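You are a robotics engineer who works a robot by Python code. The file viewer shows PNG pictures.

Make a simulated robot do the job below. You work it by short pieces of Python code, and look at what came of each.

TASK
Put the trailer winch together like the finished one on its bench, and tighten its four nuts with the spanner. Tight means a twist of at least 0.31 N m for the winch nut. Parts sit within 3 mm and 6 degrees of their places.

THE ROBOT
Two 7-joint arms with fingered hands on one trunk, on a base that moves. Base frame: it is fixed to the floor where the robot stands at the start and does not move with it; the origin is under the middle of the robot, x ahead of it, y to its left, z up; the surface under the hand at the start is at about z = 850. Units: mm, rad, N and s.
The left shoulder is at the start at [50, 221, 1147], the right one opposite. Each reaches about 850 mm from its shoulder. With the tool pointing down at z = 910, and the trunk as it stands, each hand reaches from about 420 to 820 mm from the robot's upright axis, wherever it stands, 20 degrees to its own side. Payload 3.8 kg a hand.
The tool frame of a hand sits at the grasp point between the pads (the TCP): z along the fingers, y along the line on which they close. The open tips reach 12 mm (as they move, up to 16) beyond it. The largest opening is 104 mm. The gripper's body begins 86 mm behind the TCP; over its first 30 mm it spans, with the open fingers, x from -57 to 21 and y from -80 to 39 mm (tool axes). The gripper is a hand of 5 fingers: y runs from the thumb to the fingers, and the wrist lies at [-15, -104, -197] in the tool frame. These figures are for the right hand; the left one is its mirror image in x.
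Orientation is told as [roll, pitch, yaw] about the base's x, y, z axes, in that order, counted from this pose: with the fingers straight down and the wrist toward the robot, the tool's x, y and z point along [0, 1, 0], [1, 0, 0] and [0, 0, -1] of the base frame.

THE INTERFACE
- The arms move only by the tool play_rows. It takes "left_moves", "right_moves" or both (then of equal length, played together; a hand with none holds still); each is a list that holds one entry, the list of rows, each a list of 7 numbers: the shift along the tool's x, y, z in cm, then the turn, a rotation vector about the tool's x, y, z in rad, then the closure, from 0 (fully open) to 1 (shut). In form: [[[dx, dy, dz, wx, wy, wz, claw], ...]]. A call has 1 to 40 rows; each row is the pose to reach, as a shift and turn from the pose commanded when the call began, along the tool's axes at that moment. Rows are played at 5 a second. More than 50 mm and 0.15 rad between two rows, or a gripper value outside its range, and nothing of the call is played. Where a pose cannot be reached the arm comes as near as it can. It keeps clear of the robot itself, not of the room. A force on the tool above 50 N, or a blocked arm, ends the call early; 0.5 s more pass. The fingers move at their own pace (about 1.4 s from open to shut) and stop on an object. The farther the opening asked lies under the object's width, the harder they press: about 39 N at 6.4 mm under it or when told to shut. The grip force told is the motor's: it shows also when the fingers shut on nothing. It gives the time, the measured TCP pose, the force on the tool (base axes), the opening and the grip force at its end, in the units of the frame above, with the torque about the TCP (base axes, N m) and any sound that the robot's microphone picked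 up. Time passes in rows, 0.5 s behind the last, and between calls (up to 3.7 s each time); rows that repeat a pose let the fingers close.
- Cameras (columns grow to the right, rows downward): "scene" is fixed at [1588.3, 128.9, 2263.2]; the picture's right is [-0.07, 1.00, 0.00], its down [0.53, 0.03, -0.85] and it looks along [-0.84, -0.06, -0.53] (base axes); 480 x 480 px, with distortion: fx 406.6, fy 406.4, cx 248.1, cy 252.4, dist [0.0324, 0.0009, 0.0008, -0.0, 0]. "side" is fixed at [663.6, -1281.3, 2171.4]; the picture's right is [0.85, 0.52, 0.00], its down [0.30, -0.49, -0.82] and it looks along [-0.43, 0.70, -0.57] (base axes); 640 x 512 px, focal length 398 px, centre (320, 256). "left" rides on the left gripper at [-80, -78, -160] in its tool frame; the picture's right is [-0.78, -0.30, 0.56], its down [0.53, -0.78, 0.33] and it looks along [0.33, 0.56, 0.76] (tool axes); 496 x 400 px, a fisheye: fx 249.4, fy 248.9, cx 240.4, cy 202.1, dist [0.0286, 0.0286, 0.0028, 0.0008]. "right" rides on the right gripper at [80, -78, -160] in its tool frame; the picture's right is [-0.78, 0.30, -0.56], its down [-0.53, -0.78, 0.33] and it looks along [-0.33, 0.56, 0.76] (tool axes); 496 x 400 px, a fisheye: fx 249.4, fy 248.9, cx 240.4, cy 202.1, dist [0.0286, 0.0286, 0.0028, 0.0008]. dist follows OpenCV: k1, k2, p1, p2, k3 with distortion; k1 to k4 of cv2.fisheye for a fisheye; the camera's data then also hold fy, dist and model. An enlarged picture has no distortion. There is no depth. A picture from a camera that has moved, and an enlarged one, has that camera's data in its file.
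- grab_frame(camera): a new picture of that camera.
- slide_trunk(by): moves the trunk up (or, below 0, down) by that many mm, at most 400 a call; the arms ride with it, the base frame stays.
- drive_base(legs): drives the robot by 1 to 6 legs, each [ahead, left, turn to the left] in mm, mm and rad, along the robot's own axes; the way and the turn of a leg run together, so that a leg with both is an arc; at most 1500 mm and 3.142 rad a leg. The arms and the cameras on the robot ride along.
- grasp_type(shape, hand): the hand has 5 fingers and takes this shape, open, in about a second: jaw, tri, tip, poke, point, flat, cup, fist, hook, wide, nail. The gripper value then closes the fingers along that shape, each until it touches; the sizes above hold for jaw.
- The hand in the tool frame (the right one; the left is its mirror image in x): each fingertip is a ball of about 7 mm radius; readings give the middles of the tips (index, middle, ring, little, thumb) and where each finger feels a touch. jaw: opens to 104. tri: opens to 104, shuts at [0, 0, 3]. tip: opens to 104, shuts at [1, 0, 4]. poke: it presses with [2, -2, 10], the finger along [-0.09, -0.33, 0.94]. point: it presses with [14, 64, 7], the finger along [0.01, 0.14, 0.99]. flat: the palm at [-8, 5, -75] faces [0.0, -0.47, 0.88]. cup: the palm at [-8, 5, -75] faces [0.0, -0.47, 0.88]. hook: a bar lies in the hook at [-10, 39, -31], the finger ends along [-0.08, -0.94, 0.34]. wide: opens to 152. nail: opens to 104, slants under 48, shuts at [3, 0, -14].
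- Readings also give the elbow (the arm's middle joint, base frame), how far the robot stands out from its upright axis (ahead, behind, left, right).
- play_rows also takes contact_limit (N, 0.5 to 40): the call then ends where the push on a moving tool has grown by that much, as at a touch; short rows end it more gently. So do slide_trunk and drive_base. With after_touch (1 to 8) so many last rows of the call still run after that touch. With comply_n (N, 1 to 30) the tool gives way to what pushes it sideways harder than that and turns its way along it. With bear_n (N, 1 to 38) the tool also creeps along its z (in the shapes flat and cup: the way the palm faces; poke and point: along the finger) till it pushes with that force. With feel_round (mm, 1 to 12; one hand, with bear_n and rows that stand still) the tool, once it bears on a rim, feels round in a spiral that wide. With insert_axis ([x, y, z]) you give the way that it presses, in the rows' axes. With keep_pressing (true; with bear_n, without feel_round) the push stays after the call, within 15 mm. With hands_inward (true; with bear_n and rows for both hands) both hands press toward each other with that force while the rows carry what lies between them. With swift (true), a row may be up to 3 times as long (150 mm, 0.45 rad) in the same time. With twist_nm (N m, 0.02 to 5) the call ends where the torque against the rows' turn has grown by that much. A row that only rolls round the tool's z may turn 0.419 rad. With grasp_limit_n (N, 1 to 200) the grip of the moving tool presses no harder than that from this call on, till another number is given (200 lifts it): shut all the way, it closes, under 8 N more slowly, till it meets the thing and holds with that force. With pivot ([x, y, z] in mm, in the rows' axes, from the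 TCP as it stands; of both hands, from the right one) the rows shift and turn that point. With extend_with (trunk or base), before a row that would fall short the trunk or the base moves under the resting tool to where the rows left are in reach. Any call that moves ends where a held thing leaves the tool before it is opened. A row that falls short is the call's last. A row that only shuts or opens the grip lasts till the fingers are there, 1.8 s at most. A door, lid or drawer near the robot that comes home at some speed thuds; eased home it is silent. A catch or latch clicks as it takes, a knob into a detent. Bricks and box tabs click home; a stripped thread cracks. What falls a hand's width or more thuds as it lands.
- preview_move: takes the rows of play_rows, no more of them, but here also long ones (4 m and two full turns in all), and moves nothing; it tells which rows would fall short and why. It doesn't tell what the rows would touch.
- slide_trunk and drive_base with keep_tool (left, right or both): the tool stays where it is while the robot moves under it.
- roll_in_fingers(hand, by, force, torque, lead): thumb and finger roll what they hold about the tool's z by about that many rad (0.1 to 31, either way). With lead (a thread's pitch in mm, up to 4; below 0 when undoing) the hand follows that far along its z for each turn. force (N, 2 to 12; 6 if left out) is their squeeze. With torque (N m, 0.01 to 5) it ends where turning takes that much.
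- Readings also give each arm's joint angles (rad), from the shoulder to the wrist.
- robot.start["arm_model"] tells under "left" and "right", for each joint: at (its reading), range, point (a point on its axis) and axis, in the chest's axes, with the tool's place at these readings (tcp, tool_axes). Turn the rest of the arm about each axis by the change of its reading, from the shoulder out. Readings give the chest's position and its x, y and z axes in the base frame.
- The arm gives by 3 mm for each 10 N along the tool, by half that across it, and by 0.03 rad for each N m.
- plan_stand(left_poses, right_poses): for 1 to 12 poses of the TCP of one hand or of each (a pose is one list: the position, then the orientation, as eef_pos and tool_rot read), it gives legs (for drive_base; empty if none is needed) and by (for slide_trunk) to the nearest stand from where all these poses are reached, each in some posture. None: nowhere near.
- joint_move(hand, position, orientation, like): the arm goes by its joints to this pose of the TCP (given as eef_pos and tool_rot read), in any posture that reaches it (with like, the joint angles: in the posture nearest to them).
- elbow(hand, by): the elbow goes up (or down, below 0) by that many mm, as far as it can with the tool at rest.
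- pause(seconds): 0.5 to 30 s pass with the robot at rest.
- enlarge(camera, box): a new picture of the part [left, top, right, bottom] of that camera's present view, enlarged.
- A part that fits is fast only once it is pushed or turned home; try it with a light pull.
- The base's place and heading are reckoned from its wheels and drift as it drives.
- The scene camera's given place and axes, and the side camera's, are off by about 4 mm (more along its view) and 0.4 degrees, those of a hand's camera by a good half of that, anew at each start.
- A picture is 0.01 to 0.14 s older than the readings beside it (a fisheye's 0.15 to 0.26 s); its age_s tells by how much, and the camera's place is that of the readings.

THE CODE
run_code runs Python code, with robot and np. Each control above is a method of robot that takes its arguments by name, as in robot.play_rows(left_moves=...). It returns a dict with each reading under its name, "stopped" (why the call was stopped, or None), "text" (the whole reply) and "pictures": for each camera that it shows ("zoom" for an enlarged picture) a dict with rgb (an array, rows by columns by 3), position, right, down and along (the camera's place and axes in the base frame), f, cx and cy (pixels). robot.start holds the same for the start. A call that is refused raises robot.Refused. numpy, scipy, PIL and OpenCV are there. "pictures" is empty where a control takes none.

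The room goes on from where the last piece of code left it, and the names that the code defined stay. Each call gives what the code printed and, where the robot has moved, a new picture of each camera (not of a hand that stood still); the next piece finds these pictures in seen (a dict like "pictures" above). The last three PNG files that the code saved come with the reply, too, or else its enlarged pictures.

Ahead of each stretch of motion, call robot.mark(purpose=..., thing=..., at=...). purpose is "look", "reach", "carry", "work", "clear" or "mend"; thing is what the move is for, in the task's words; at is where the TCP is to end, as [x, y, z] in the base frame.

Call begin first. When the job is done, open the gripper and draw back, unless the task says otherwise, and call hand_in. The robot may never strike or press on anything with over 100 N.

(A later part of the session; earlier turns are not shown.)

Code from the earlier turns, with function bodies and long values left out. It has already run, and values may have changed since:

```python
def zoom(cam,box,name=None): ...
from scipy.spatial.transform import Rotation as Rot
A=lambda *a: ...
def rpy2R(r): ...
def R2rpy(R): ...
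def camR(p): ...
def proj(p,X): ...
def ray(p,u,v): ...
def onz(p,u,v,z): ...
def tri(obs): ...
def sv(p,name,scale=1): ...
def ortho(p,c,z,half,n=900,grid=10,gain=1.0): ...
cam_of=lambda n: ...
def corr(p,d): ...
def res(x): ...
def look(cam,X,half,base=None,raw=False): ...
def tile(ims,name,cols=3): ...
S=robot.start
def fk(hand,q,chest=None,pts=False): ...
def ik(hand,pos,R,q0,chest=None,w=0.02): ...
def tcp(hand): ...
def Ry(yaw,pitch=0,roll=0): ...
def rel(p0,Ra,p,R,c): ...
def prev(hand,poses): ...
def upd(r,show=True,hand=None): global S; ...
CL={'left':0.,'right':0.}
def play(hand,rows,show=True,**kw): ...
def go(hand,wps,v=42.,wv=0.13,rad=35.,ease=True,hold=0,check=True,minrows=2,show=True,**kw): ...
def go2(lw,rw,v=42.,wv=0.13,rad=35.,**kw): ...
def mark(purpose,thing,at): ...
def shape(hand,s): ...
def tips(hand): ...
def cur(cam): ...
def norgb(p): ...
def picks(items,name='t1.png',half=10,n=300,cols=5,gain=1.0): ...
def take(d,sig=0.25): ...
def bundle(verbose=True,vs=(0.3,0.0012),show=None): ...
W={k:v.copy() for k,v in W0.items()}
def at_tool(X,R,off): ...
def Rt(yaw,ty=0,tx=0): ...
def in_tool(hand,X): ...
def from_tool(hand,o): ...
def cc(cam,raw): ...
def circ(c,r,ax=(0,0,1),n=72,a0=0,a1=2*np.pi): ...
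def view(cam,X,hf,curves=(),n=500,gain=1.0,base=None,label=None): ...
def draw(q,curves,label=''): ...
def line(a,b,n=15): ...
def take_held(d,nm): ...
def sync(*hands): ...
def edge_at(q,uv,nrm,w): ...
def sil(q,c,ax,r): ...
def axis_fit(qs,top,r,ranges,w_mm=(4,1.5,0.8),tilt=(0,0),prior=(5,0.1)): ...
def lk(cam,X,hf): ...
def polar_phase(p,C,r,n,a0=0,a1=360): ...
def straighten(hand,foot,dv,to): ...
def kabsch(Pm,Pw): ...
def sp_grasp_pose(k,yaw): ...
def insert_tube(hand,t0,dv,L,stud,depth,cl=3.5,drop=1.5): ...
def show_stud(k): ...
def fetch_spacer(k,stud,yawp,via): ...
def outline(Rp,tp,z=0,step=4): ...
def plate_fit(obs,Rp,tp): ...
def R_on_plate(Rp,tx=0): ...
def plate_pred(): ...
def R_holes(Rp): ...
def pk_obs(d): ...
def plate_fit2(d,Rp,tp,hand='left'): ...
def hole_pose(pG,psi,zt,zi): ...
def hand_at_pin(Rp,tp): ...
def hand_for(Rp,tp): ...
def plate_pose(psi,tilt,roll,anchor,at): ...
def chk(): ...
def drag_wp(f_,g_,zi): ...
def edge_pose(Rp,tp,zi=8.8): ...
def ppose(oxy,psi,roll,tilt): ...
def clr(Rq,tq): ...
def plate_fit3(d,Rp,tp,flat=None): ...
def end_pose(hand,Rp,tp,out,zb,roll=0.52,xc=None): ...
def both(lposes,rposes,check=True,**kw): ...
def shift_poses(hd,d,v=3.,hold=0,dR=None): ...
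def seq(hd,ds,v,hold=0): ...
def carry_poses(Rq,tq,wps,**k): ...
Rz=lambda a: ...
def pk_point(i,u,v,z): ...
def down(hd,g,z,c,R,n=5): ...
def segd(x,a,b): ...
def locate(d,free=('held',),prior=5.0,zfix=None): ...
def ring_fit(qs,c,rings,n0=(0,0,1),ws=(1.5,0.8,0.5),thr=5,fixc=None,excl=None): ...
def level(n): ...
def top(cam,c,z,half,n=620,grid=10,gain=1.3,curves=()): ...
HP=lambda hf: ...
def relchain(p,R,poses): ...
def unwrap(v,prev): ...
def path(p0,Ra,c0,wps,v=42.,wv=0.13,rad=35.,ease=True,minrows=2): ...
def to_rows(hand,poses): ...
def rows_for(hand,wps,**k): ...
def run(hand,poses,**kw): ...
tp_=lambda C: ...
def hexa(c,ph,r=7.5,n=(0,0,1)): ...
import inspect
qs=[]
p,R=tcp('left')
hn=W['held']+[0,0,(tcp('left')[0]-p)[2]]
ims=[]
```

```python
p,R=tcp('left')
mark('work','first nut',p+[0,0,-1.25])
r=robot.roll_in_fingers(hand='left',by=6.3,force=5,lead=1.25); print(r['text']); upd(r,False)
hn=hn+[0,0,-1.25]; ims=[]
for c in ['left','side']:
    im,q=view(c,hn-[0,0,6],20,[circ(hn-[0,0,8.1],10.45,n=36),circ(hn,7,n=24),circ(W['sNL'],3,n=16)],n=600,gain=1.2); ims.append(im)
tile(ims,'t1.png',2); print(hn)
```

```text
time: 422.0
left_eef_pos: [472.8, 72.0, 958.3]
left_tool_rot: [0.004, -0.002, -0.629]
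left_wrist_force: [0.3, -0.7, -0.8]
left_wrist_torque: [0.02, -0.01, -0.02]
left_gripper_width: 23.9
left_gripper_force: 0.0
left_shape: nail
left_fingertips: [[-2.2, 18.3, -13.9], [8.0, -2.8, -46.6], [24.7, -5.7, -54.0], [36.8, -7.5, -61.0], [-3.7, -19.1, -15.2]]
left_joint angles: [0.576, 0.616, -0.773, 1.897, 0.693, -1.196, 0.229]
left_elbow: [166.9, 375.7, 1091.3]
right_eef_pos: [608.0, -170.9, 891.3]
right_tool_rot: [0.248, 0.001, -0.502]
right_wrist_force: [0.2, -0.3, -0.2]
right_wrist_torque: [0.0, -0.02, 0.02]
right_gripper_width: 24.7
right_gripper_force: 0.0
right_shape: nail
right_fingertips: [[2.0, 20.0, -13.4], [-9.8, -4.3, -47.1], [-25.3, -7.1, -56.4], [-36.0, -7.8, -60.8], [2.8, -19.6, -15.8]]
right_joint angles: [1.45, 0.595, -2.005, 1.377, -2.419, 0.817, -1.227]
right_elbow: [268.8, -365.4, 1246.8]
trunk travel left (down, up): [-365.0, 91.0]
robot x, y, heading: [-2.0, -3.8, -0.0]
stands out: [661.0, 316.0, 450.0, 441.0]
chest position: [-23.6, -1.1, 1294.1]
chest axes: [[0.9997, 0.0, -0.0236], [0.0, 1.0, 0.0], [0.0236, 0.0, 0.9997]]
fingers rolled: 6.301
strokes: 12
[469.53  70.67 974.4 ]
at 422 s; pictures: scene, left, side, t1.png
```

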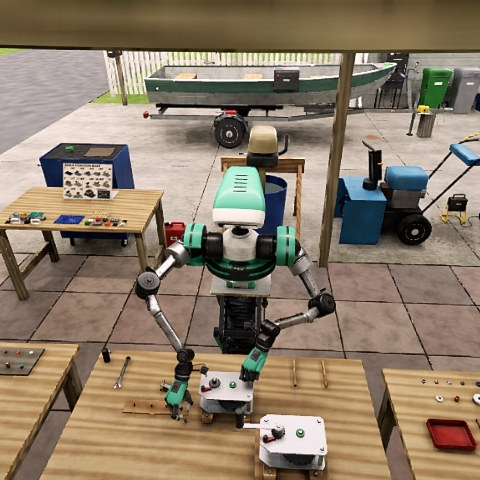

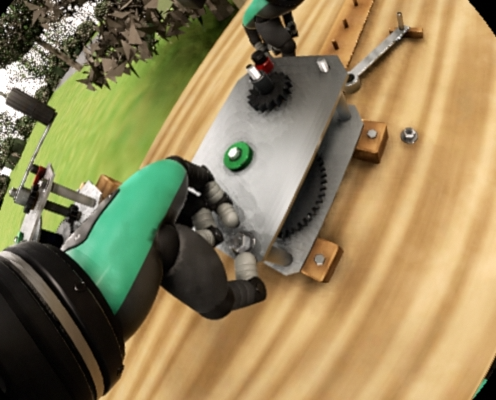

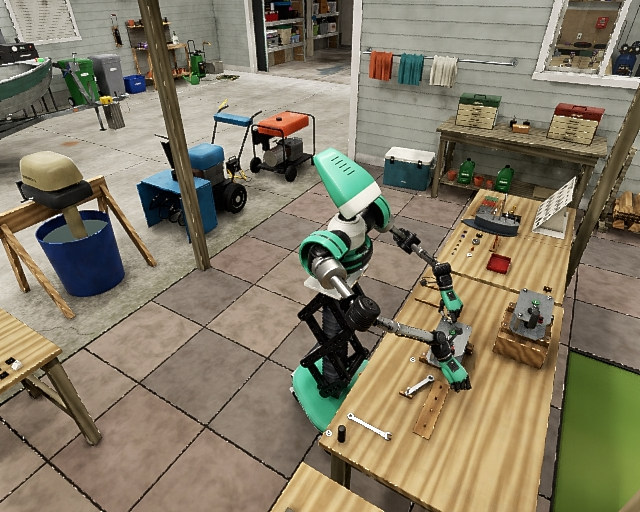

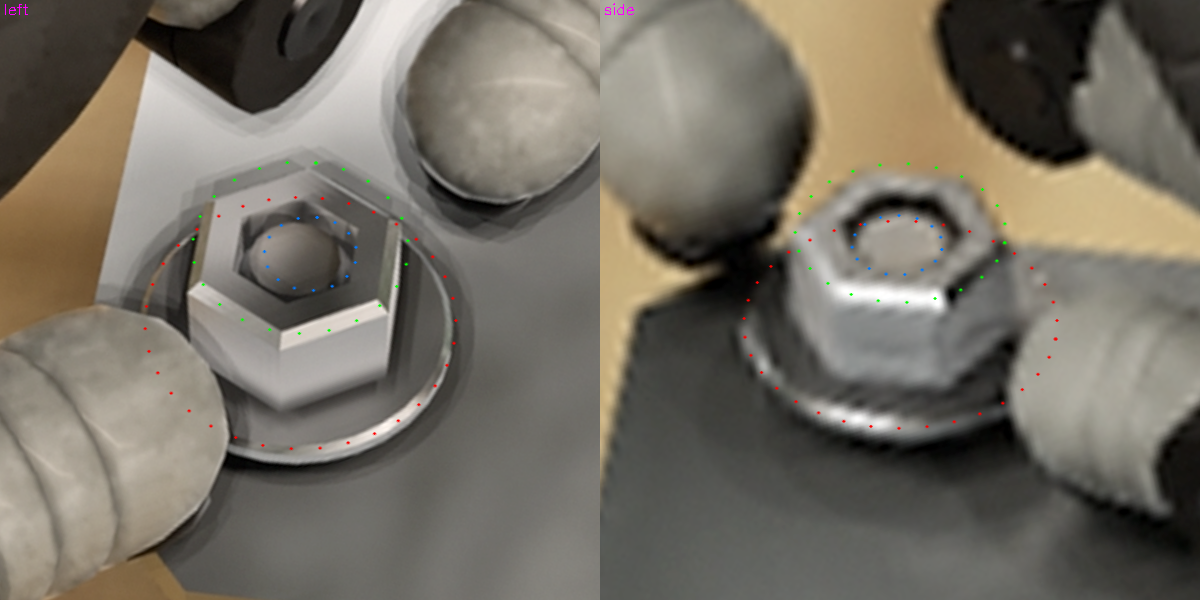

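```python
p,R=tcp('left')
mark('work','first nut',p+[0,0,-3.2])
r=robot.roll_in_fingers(hand='left',by=18.5,force=5,lead=1.2); upd(r,True,'left'); print(S['left_fingertips'])
hn=A(469.45,70.1,971.1); ims=[]
for c in ['left','side']:
    im,q=view(c,hn-[0,0,6],20,[circ(hn-[0,0,8.1],10.45,n=36),circ(hn,7,n=24),circ(W['sNL'],3,n=16)],n=600,gain=1.2); ims.append(im)
tile(ims,'t1.png',2); print(hn)
```

```text
L t 483.9 pos [471.7, 72.4, 954.7] rot [0.004, -0.002, -0.629] F [0.3, 0.4, 1.6] T [0.0, -0.02, -0.01] w 22.8 gf 0.1
    left_mean force: [0.37, 0.58, 0.72] | right_mean force: [0.09, -0.09, 0.11] | fingers rolled: 18.378 | strokes: 30
[[-4.2, 18.7, -13.2], [8.1, -3.6, -49.5], [25.2, -6.9, -57.5], [36.2, -5.8, -64.0], [-2.2, -18.5, -15.8]]
[469.45  70.1  971.1 ]
at 484 s; pictures: scene, left, side, t1.png
```

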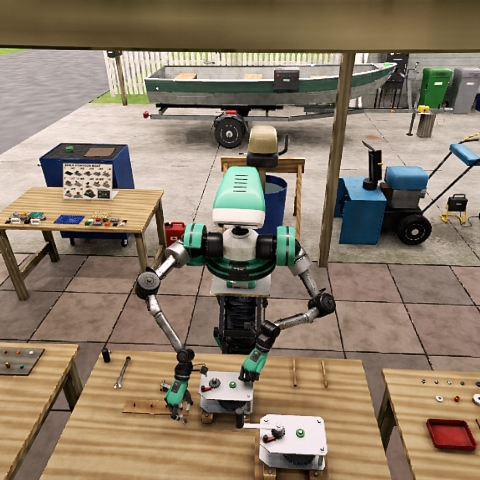

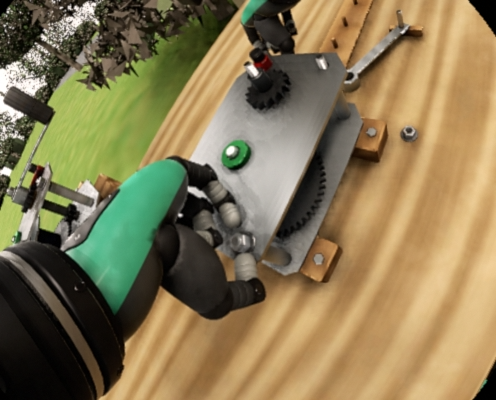

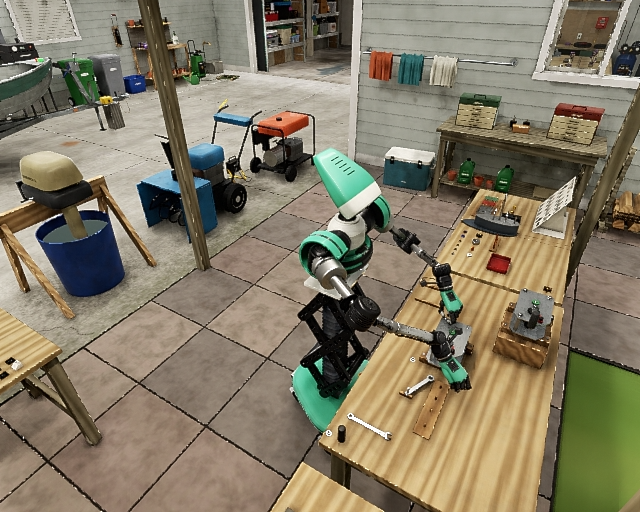

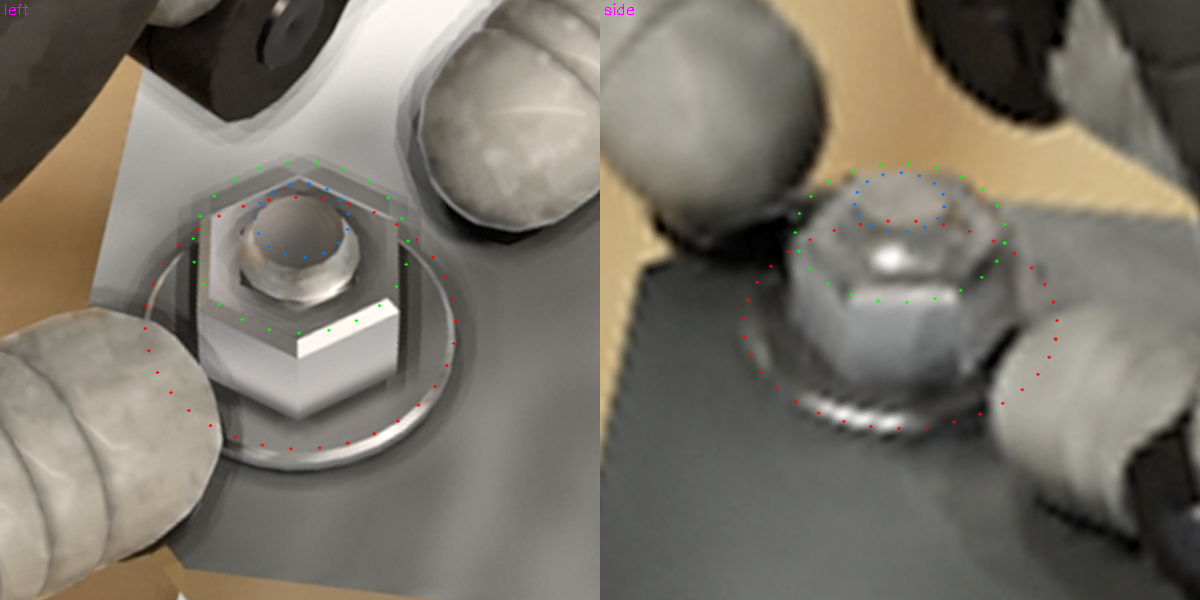

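```python
p,R=tcp('left')
mark('work','first nut',p)
r=robot.roll_in_fingers(hand='left',by=3.7,force=6,lead=0.1,torque=0.03); upd(r,True,'left'); print(S['left_fingertips'])
ims=[]
for c in ['left','side']:
    im,q=view(c,hn-[0,0,6],20,[circ(hn-[0,0,8.1],10.45,n=36),circ(hn,7,n=24),circ(W['sNL'],3,n=16)],n=600,gain=1.2); ims.append(im)
tile(ims,'t1.png',2); print(hn)
```

```text
L t 489.3 pos [471.7, 72.4, 954.9] rot [0.004, -0.002, -0.629] F [0.1, 0.7, 1.0] T [0.0, 0.01, -0.04] w 19.8 gf 0.1
STOPPED: the twist at the wrist rose to the torque asked for
    left_mean force: [1.38, -0.54, 0.58] | left_touch: [[-8.2, 17.0, -6.3], -, -, -, -] | right_mean force: [0.32, 0.05, -0.01] | fingers rolled: 0.611 | strokes: 1 | stopped: the twist at the wrist rose to the torque asked for
[[-7.4, 17.6, -13.0], [8.2, -3.1, -50.1], [25.8, -5.7, -58.0], [37.1, -7.1, -64.2], [0.3, -16.0, -16.6]]
[469.45  70.1  971.1 ]
at 489 s; pictures: scene, left, side, t1.png
```

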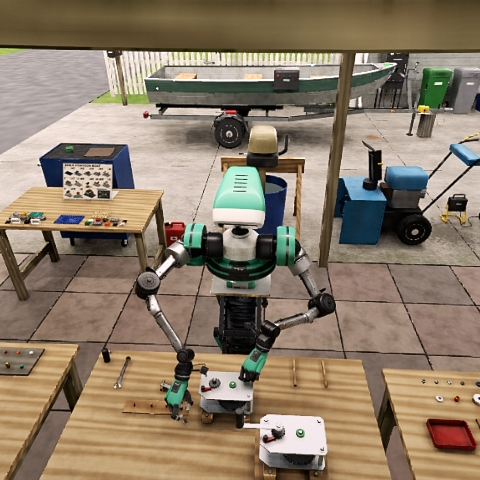

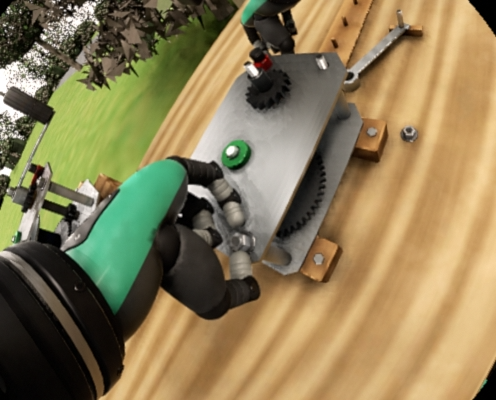

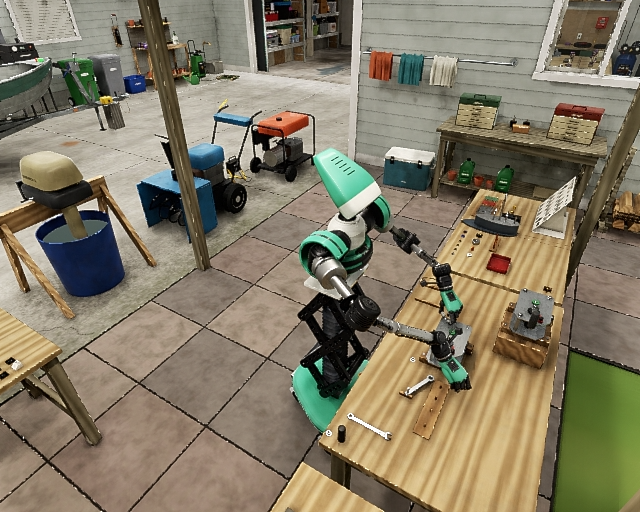

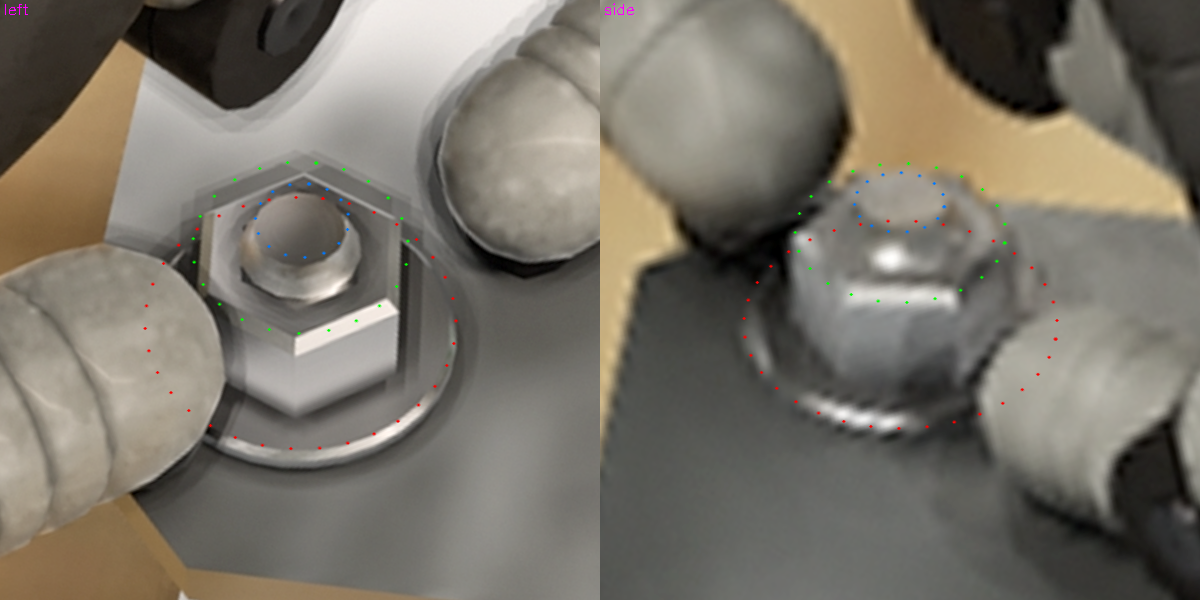

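```python
print(CL, S['right_gripper_width'])
pl,Rl=tcp('left'); pr,Rr=tcp('right')
cO=1-25/104
CL['left']=1-20/104
lp=path(pl,Rl,CL['left'],[(pl+[0,0,2],Rl,cO),(pl+[0,0,45],Rl,cO),(A(385,255,1015),Rl,cO)],v=40,rad=[1,30])
rp=path(pr,Rr,CL['right'],[(A(607.9,-170.3,856),Rr,CL['right'])],v=8)
print(len(lp),len(rp))
mark('reach','second nut',[607.9,-170.3,856])
r=both(lp+[lp[-1]],rp)
print(S['right_fingertips'])
im=top('right',(607.7,-170.3),851.3,40,n=700,curves=[circ([607.7,-170.3,851.3],10.45)])
im2,q=view('right',A(607.7,-170.3,858),45,[circ([607.7,-170.3,851.3],10.45,n=36)],n=700)
tile([im,im2],'t1.png',2)
```

```text
{'left': 1.0, 'right': 0.7692307692307692} 24.7
8 7
L t 491.5 pos [384.3, 254.9, 1016.9] rot [0.004, -0.002, -0.628] F [-0.3, 0.0, -0.5] T [-0.02, 0.01, -0.01] w 24.8 gf 0.1
R t 491.5 pos [606.5, -171.9, 856.4] rot [0.248, 0.001, -0.502] F [-0.1, 0.6, 0.3] T [0.01, 0.0, -0.02] w 24.7 gf 0.1
    left joints allow a turn about the tool's z of: [3.316, -1.571] | right joints allow a turn about the tool's z of: [1.222, -1.745]
[[2.0, 20.0, -13.4], [-9.8, -4.3, -47.1], [-25.3, -7.1, -56.4], [-36.0, -7.8, -60.8], [2.8, -19.6, -15.8]]
at 492 s; pictures: scene, right, left, side, t1.png
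```

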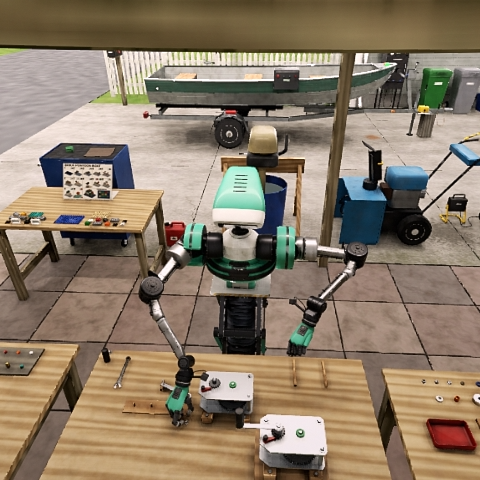

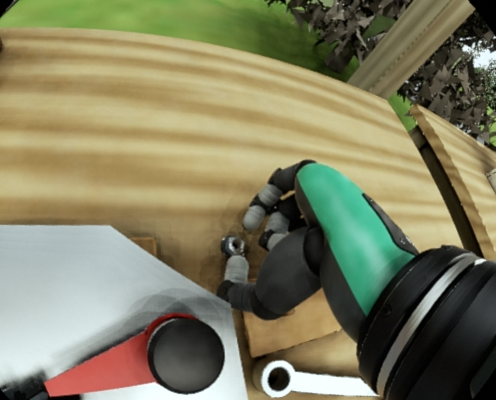

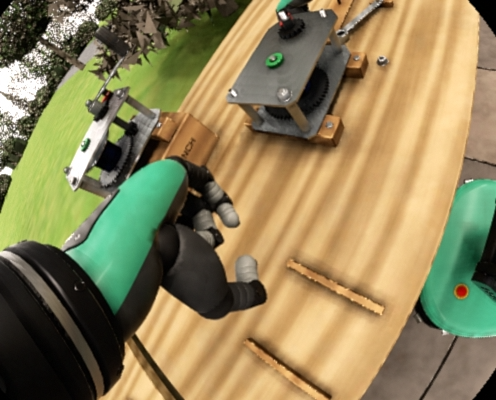

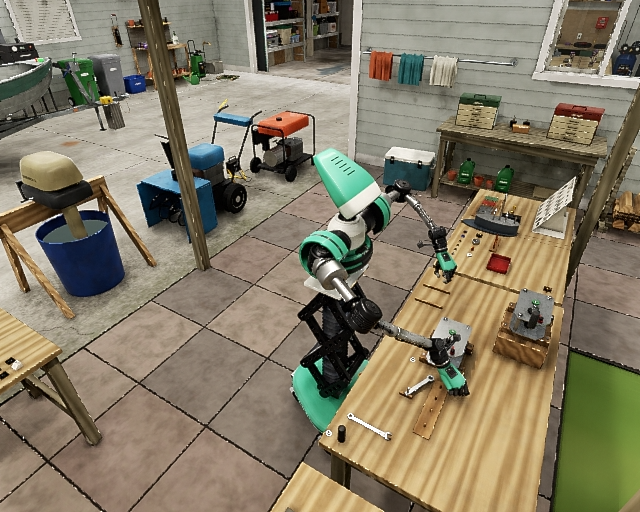

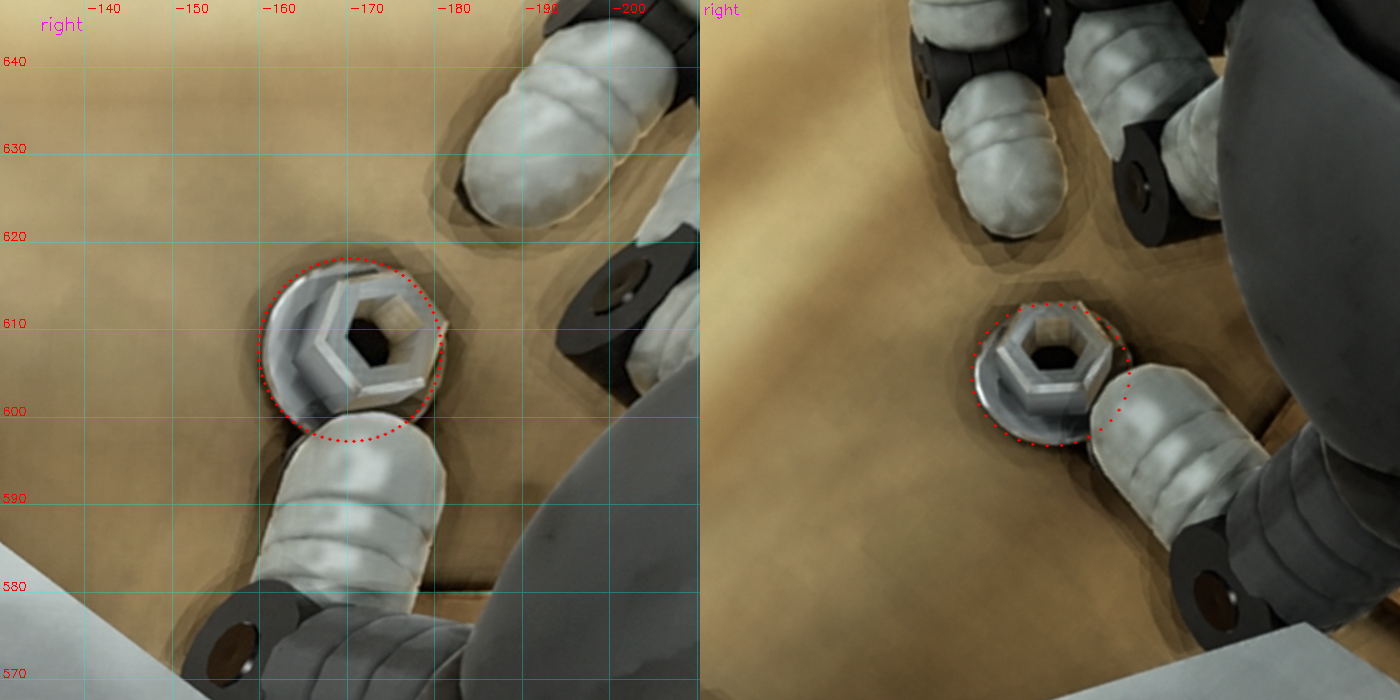

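```python
pr,Rr=tcp('right')
tgt=A(607.6,-170.5,841)
mark('reach','second nut',[607.6,-170.5,843])
r=go('right',[(A(607.6,-170.5,850),None,None),(tgt,None,None)],v=3.5,rad=2,contact_limit=3)
print(S['right_fingertips'])
im=top('right',(607.7,-170.3),851.3,40,n=600,curves=[circ([607.7,-170.3,851.3],10.45)])
im2,q=view('side',A(607.7,-170.3,858),70,[circ([607.7,-170.3,851.3],10.45,n=36)],n=600)
tile([im,im2],'t1.png',2)
```

```text
R t 493.6 pos [608.0, -170.1, 843.5] rot [0.251, 0.001, -0.502] F [-0.3, -0.1, 2.7] T [0.02, 0.02, 0.0] w 24.0 gf 0.2
STOPPED: stopped in row 7 (right hand): the force on the tool changed by as much as was asked; the commanded pose now lies on the row's line, as far along as the tool got
    right_touch: [-, -, -, -, [-2.5, -21.8, -7.4]] | right joints allow a turn about the tool's z of: [1.047, -1.571] | stopped in row 7 (right hand): the force on the tool changed by as much as was asked; the commanded pose now lies on the row's line, as far along as the tool got
[[2.0, 20.0, -13.4], [-9.8, -4.3, -47.1], [-25.3, -7.1, -56.4], [-36.0, -7.8, -60.8], [2.0, -19.9, -14.7]]
at 494 s; pictures: scene, right, side, t1.png
```

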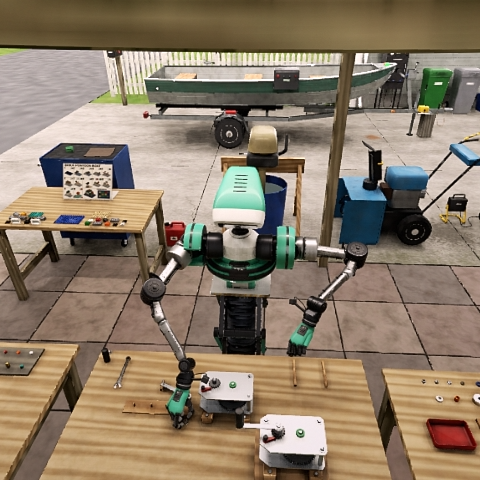

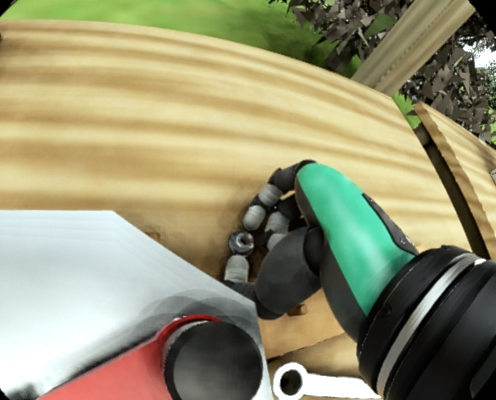

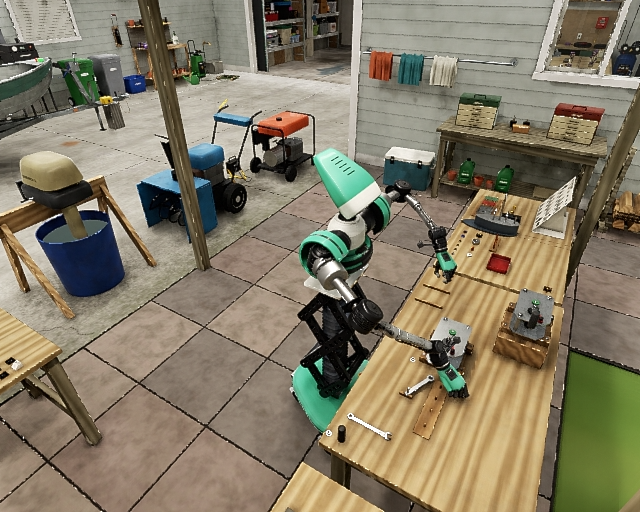

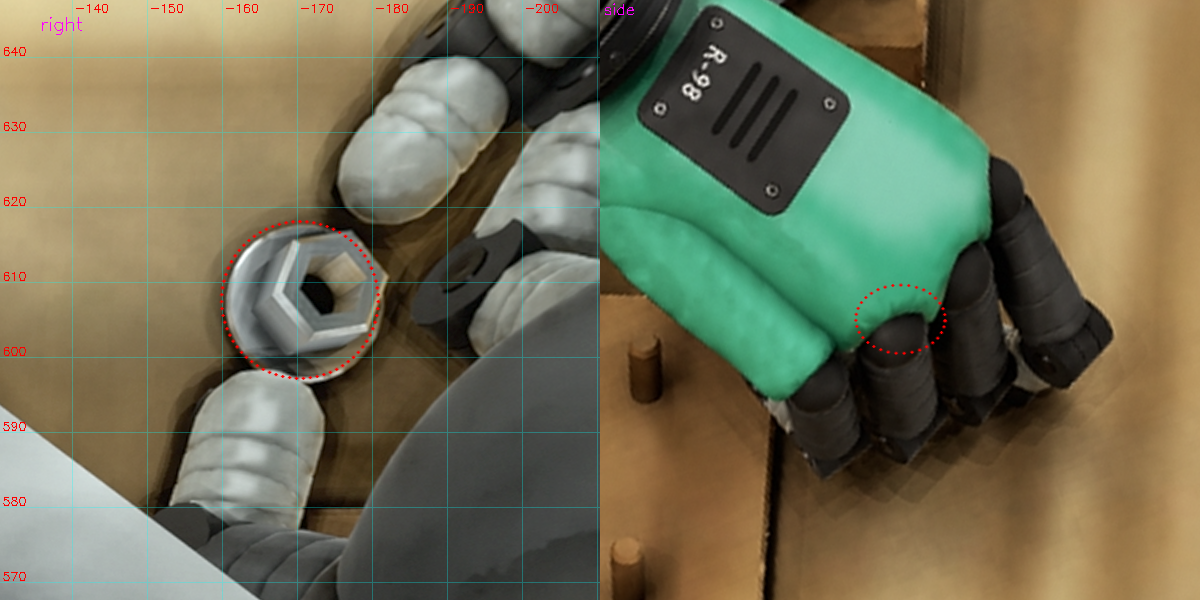

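```python
pr,Rr=tcp('right'); ax=[float(v) for v in Rr.T@A(0,0,-1)]
mark('reach','second nut',pr)
r=play('right',[[0,0,0,0,0,0,1.0]]*3,grasp_limit_n=5,bear_n=3,insert_axis=ax)
print(S['right_fingertips'])
pr,Rr=tcp('right')
mark('carry','second nut',pr+[2,-4,30])
r=go('right',[(pr+[0,0,12],None,None),(pr+[2,-4,30],None,None)],v=8,rad=5,hold=1)
print(S['right_fingertips'])
p2,R2=tcp('right'); hn=A(607.5,-170.7,859.4)+p2-pr+[0,0,0]
W['held']=hn
ims=[]
for c in ['right','scene']:
    im,q=view(c,hn-[0,0,6],24,[circ(hn-[0,0,8.1],10.45,n=36),circ(hn,7,n=24)],n=600,gain=1.2); ims.append(im)
tile(ims,'t1.png',2); print(hn)
```

```text
R t 495.1 pos [607.8, -170.1, 843.2] rot [0.246, -0.003, -0.503] F [-1.0, -0.1, 3.9] T [-0.02, -0.01, -0.02] w 16.0 gf 5.0
    left_mean force: [0.08, 0.14, 0.08] | right_mean force: [-0.28, -0.04, 2.32] | right_touch: [[0.5, 12.0, -7.6], -, -, -, [0.9, -11.7, -8.0]] | right joints allow a turn about the tool's z of: [1.047, -1.571]
[[3.2, 15.2, -13.5], [-8.3, -4.3, -54.3], [-25.5, -6.2, -61.0], [-35.5, -7.7, -66.7], [3.6, -16.1, -14.6]]
R t 496.8 pos [609.3, -172.9, 872.6] rot [0.246, -0.002, -0.503] F [-0.2, -1.2, 0.5] T [-0.02, 0.03, 0.01] w 14.8 gf 3.0
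    right_touch: [[1.9, 10.1, -7.0], -, -, -, [2.3, -11.0, -6.7]] | right joints allow a turn about the tool's z of: [1.222, -1.745]
[[2.8, 15.4, -13.6], [-8.8, -2.1, -54.6], [-24.5, -4.5, -61.7], [-35.6, -6.4, -67.5], [3.6, -16.1, -14.6]]
[ 609.  -173.5  888.8]
at 497 s; pictures: scene, right, side, t1.png
```

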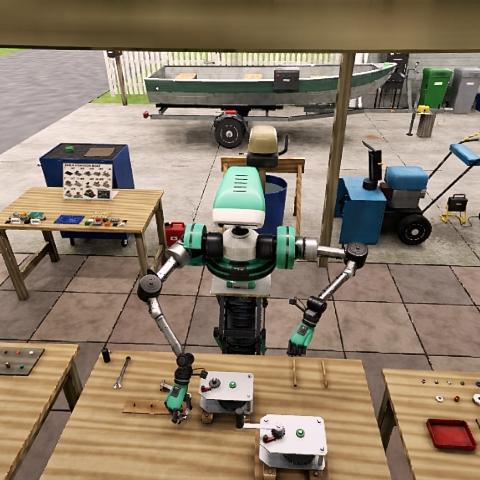

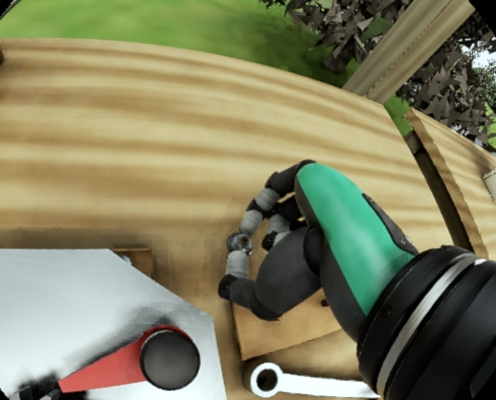

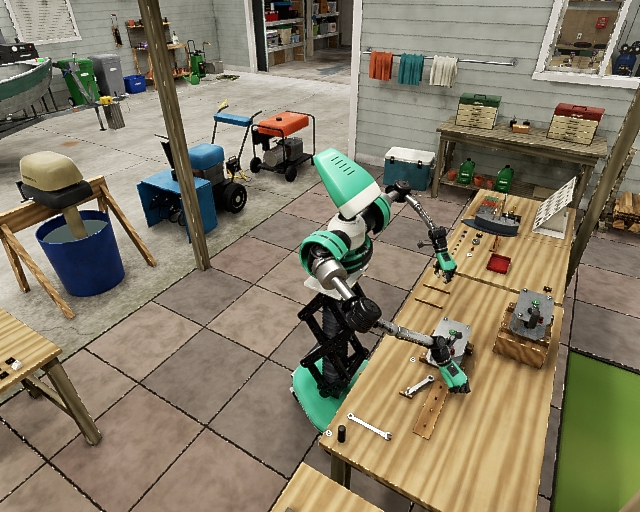

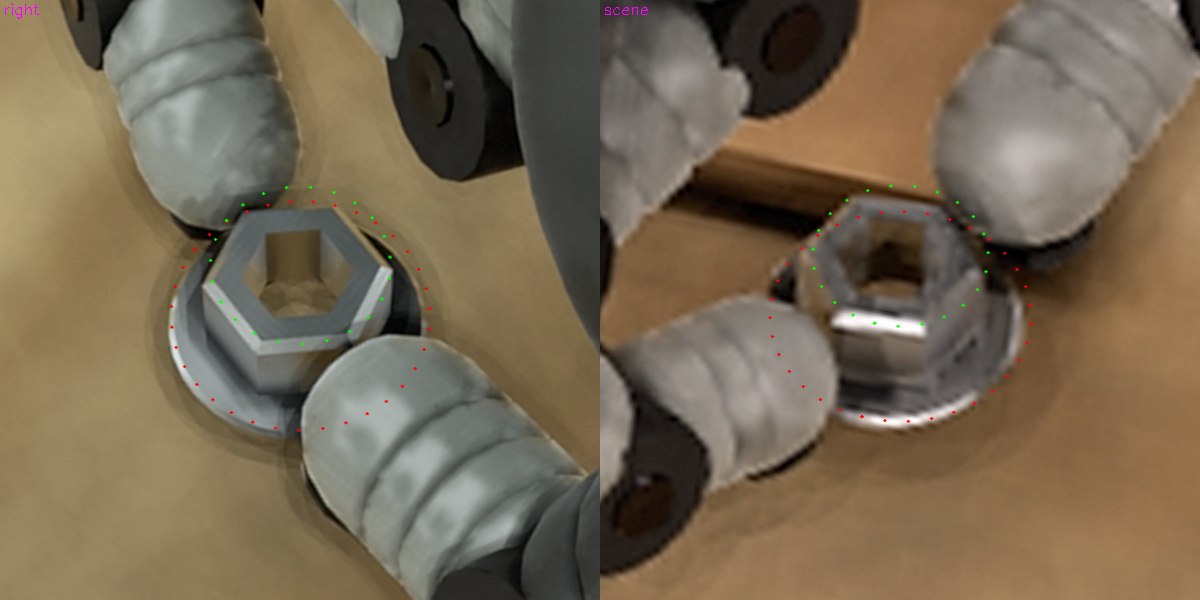

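```python
pr,Rr=tcp('right'); oC=Rr.T@(hn+[0,0,-0.3]-pr); print(oC)
Rn=Rot.from_rotvec([0,0,-0.2]).as_matrix()@Rr
tg=W['sNR']+[0,0,14.0]-Rn@oC
mark('carry','second nut',tg)
r=go('right',[(A(603,-182,980),Rr,None),(A(495,-150,984),Rn,None),(tg+[0,0,9],Rn,None),(tg,Rn,None)],v=28,rad=[45,25,6],hold=1)
p2,R2=tcp('right'); W['held']=p2+R2@oC
picks([('right','held',14),('left','held',14),('side','held',14),('scene','held',14),('right','pin',10),('right','axle',10),('right','b2',10),('right','sFL',10),('left','pin',10),('left','axle',10),('left','b2',10),('left','sFL',10)],gain=1.2,n=360,cols=4)
```

```text
[  3.22   0.06 -15.58]
R t 499.8 pos [477.6, -105.1, 969.8] rot [0.246, 0.003, -0.699] F [0.5, -0.3, 0.1] T [-0.01, 0.0, 0.01] w 13.4 gf 3.2
    right_touch: [[1.8, 8.8, -6.3], -, -, -, [1.4, -11.7, -6.5]] | right joints allow a turn about the tool's z of: [4.712, -1.92]
at 500 s; pictures: scene, right, side, t1.png
```

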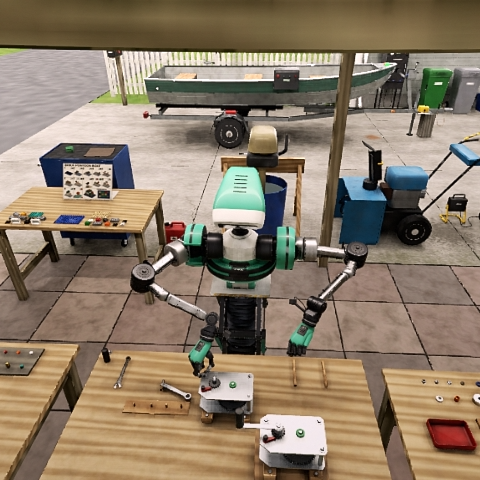

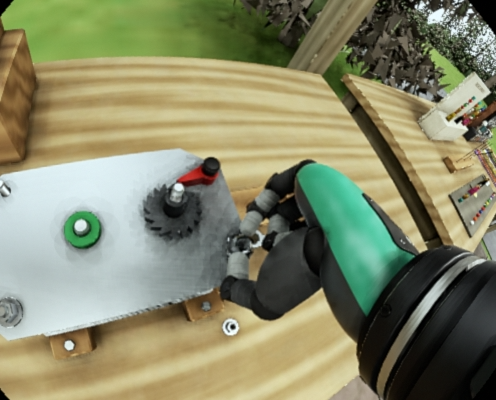

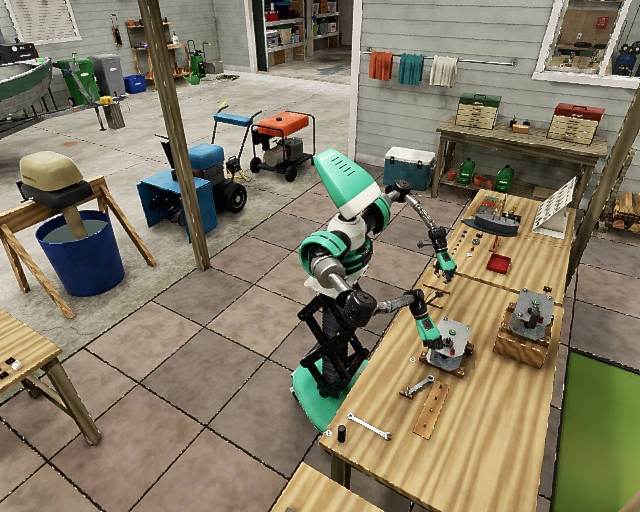

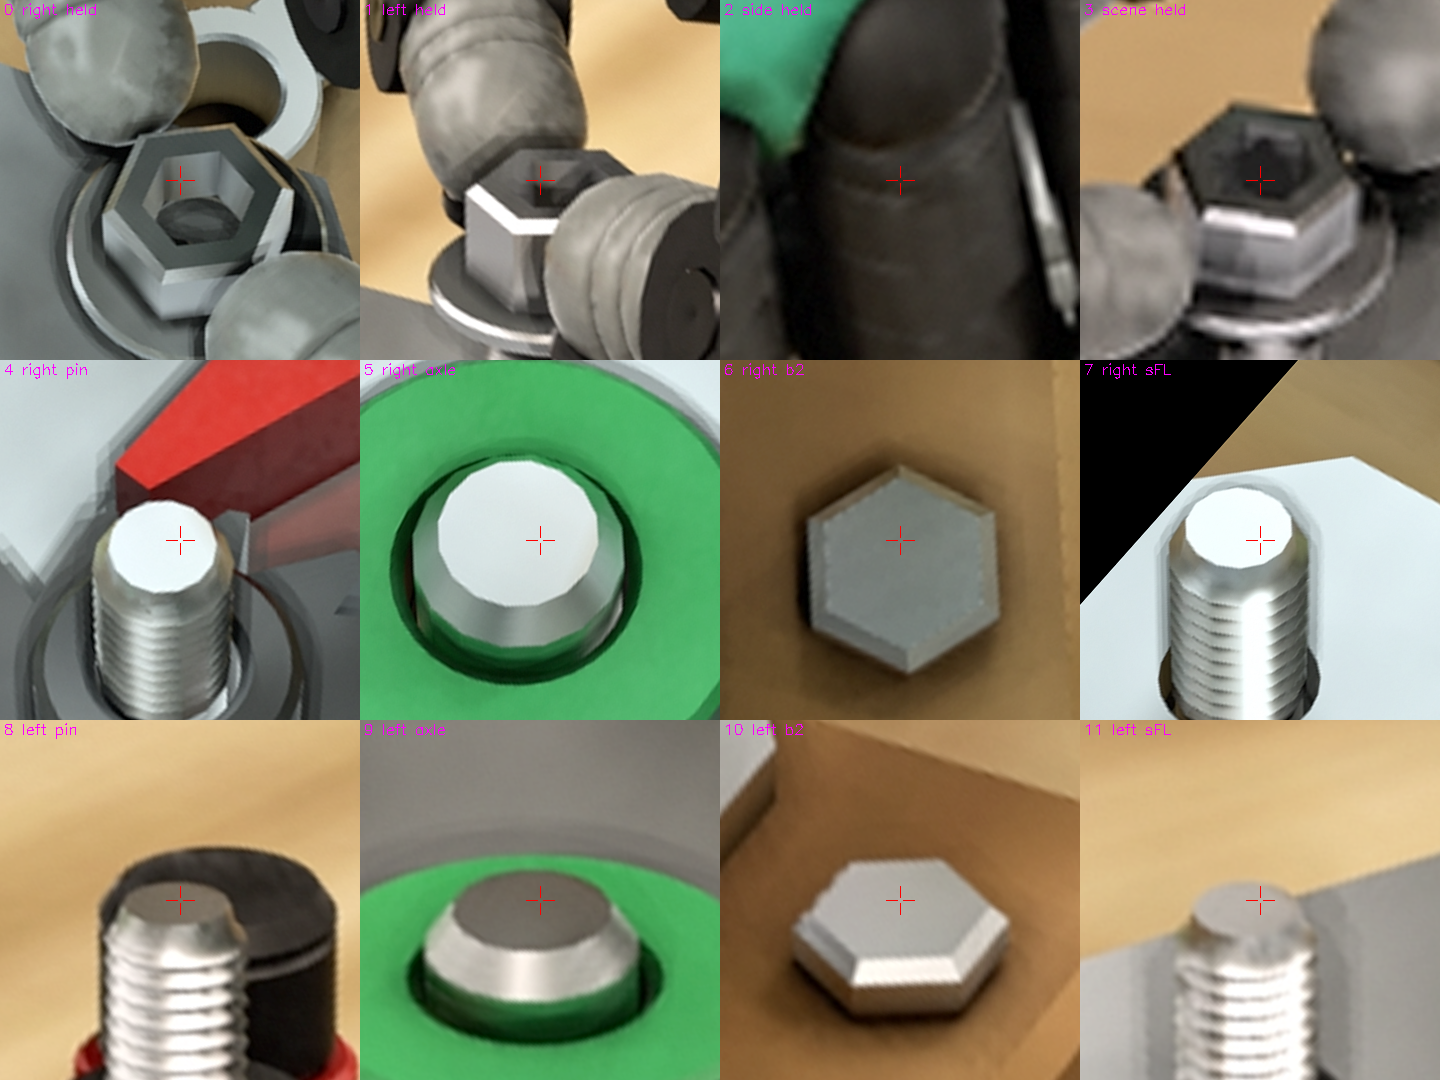

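```python
locate({0:(197,196),1:(558,183),3:(1263,160),4:(163,546),5:(518,533),6:(903,563),7:(1239,528),8:(177,904),9:(532,910),10:(902,909),11:(1250,909)})
hn=W['held']; ims=[];qs=[]
for c in ['right','left','scene']:
    im,q=view(c,hn-[0,0,9],22,[circ(hn-[0,0,8.1],10.45,n=36),circ(hn,7,n=24),circ(W['sNR'],3,n=16),circ(W['sNR']-[0,0,12.3],4.5,n=16)],n=520,gain=1.2); ims.append(im); qs.append(q)
tile(ims,'t1.png',3); print(W['sNR']-hn)
```

```text
left view [ 0.14 -1.13  0.44] [ 0.23  0.55 -0.75]
right view [ 0.54 -0.07  0.62] [-0.79 -2.15 -0.31]
res(sigma) [0.4 0.3 0.2 0.7 0.3 0.3 0.3 0.9 1.  0.1 0.2]
held [ 475.55 -105.74  986.13] moved [-1.7  -0.05  0.43]
[  1.66   0.78 -12.51]
at 500 s; pictures: t1.png
```

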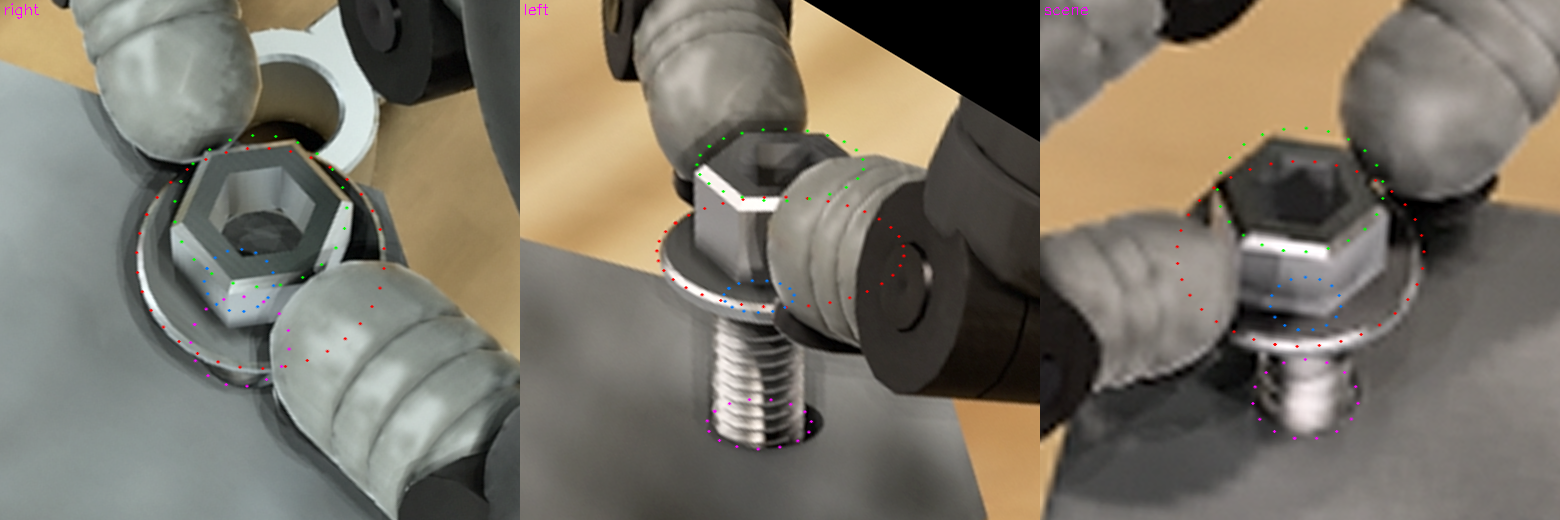

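```python
p,R=tcp('right'); d=A(1.6,0.7,0)
mark('carry','second nut',p+d+[0,0,-11])
r=go('right',[(p+d+[0,0,-1],None,1.0),(p+d+[0,0,-11.5],None,1.0)],v=2.0,rad=1,contact_limit=2.0,hold=1)
print(S['right_fingertips'])
hn=A(W['sNR'][0],W['sNR'][1],W['held'][2]+(tcp('right')[0]-p)[2]); ims=[]
for c in ['right','left','scene']:
    im,q=view(c,hn-[0,0,6],20,[circ(hn-[0,0,8.1],10.45,n=36),circ(hn,7,n=24),circ(W['sNR'],3,n=16)],n=520,gain=1.2); ims.append(im)
tile(ims,'t1.png',3); print(hn)
```

```text
R t 502.2 pos [479.8, -104.8, 960.6] rot [0.246, 0.004, -0.699] F [-1.2, 0.3, -0.6] T [-0.04, -0.02, 0.01] w 14.0 gf 3.0
STOPPED: stopped in row 9 (right hand): the force on the tool changed by as much as was asked; the commanded pose now lies on the row's line, as far along as the tool got
    right_touch: [[1.9, 9.6, -7.3], -, -, -, [0.5, -10.7, -6.5]] | right joints allow a turn about the tool's z of: [4.712, -1.92] | stopped in row 9 (right hand): the force on the tool changed by as much as was asked; the commanded pose now lies on the row's line, as far along as the tool got
[[2.4, 14.7, -12.7], [-8.8, -2.1, -54.6], [-24.8, -6.1, -61.8], [-35.6, -6.6, -66.9], [1.9, -17.0, -13.4]]
[ 477.21 -104.95  976.93]
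at 502 s; pictures: scene, right, side, t1.png
```

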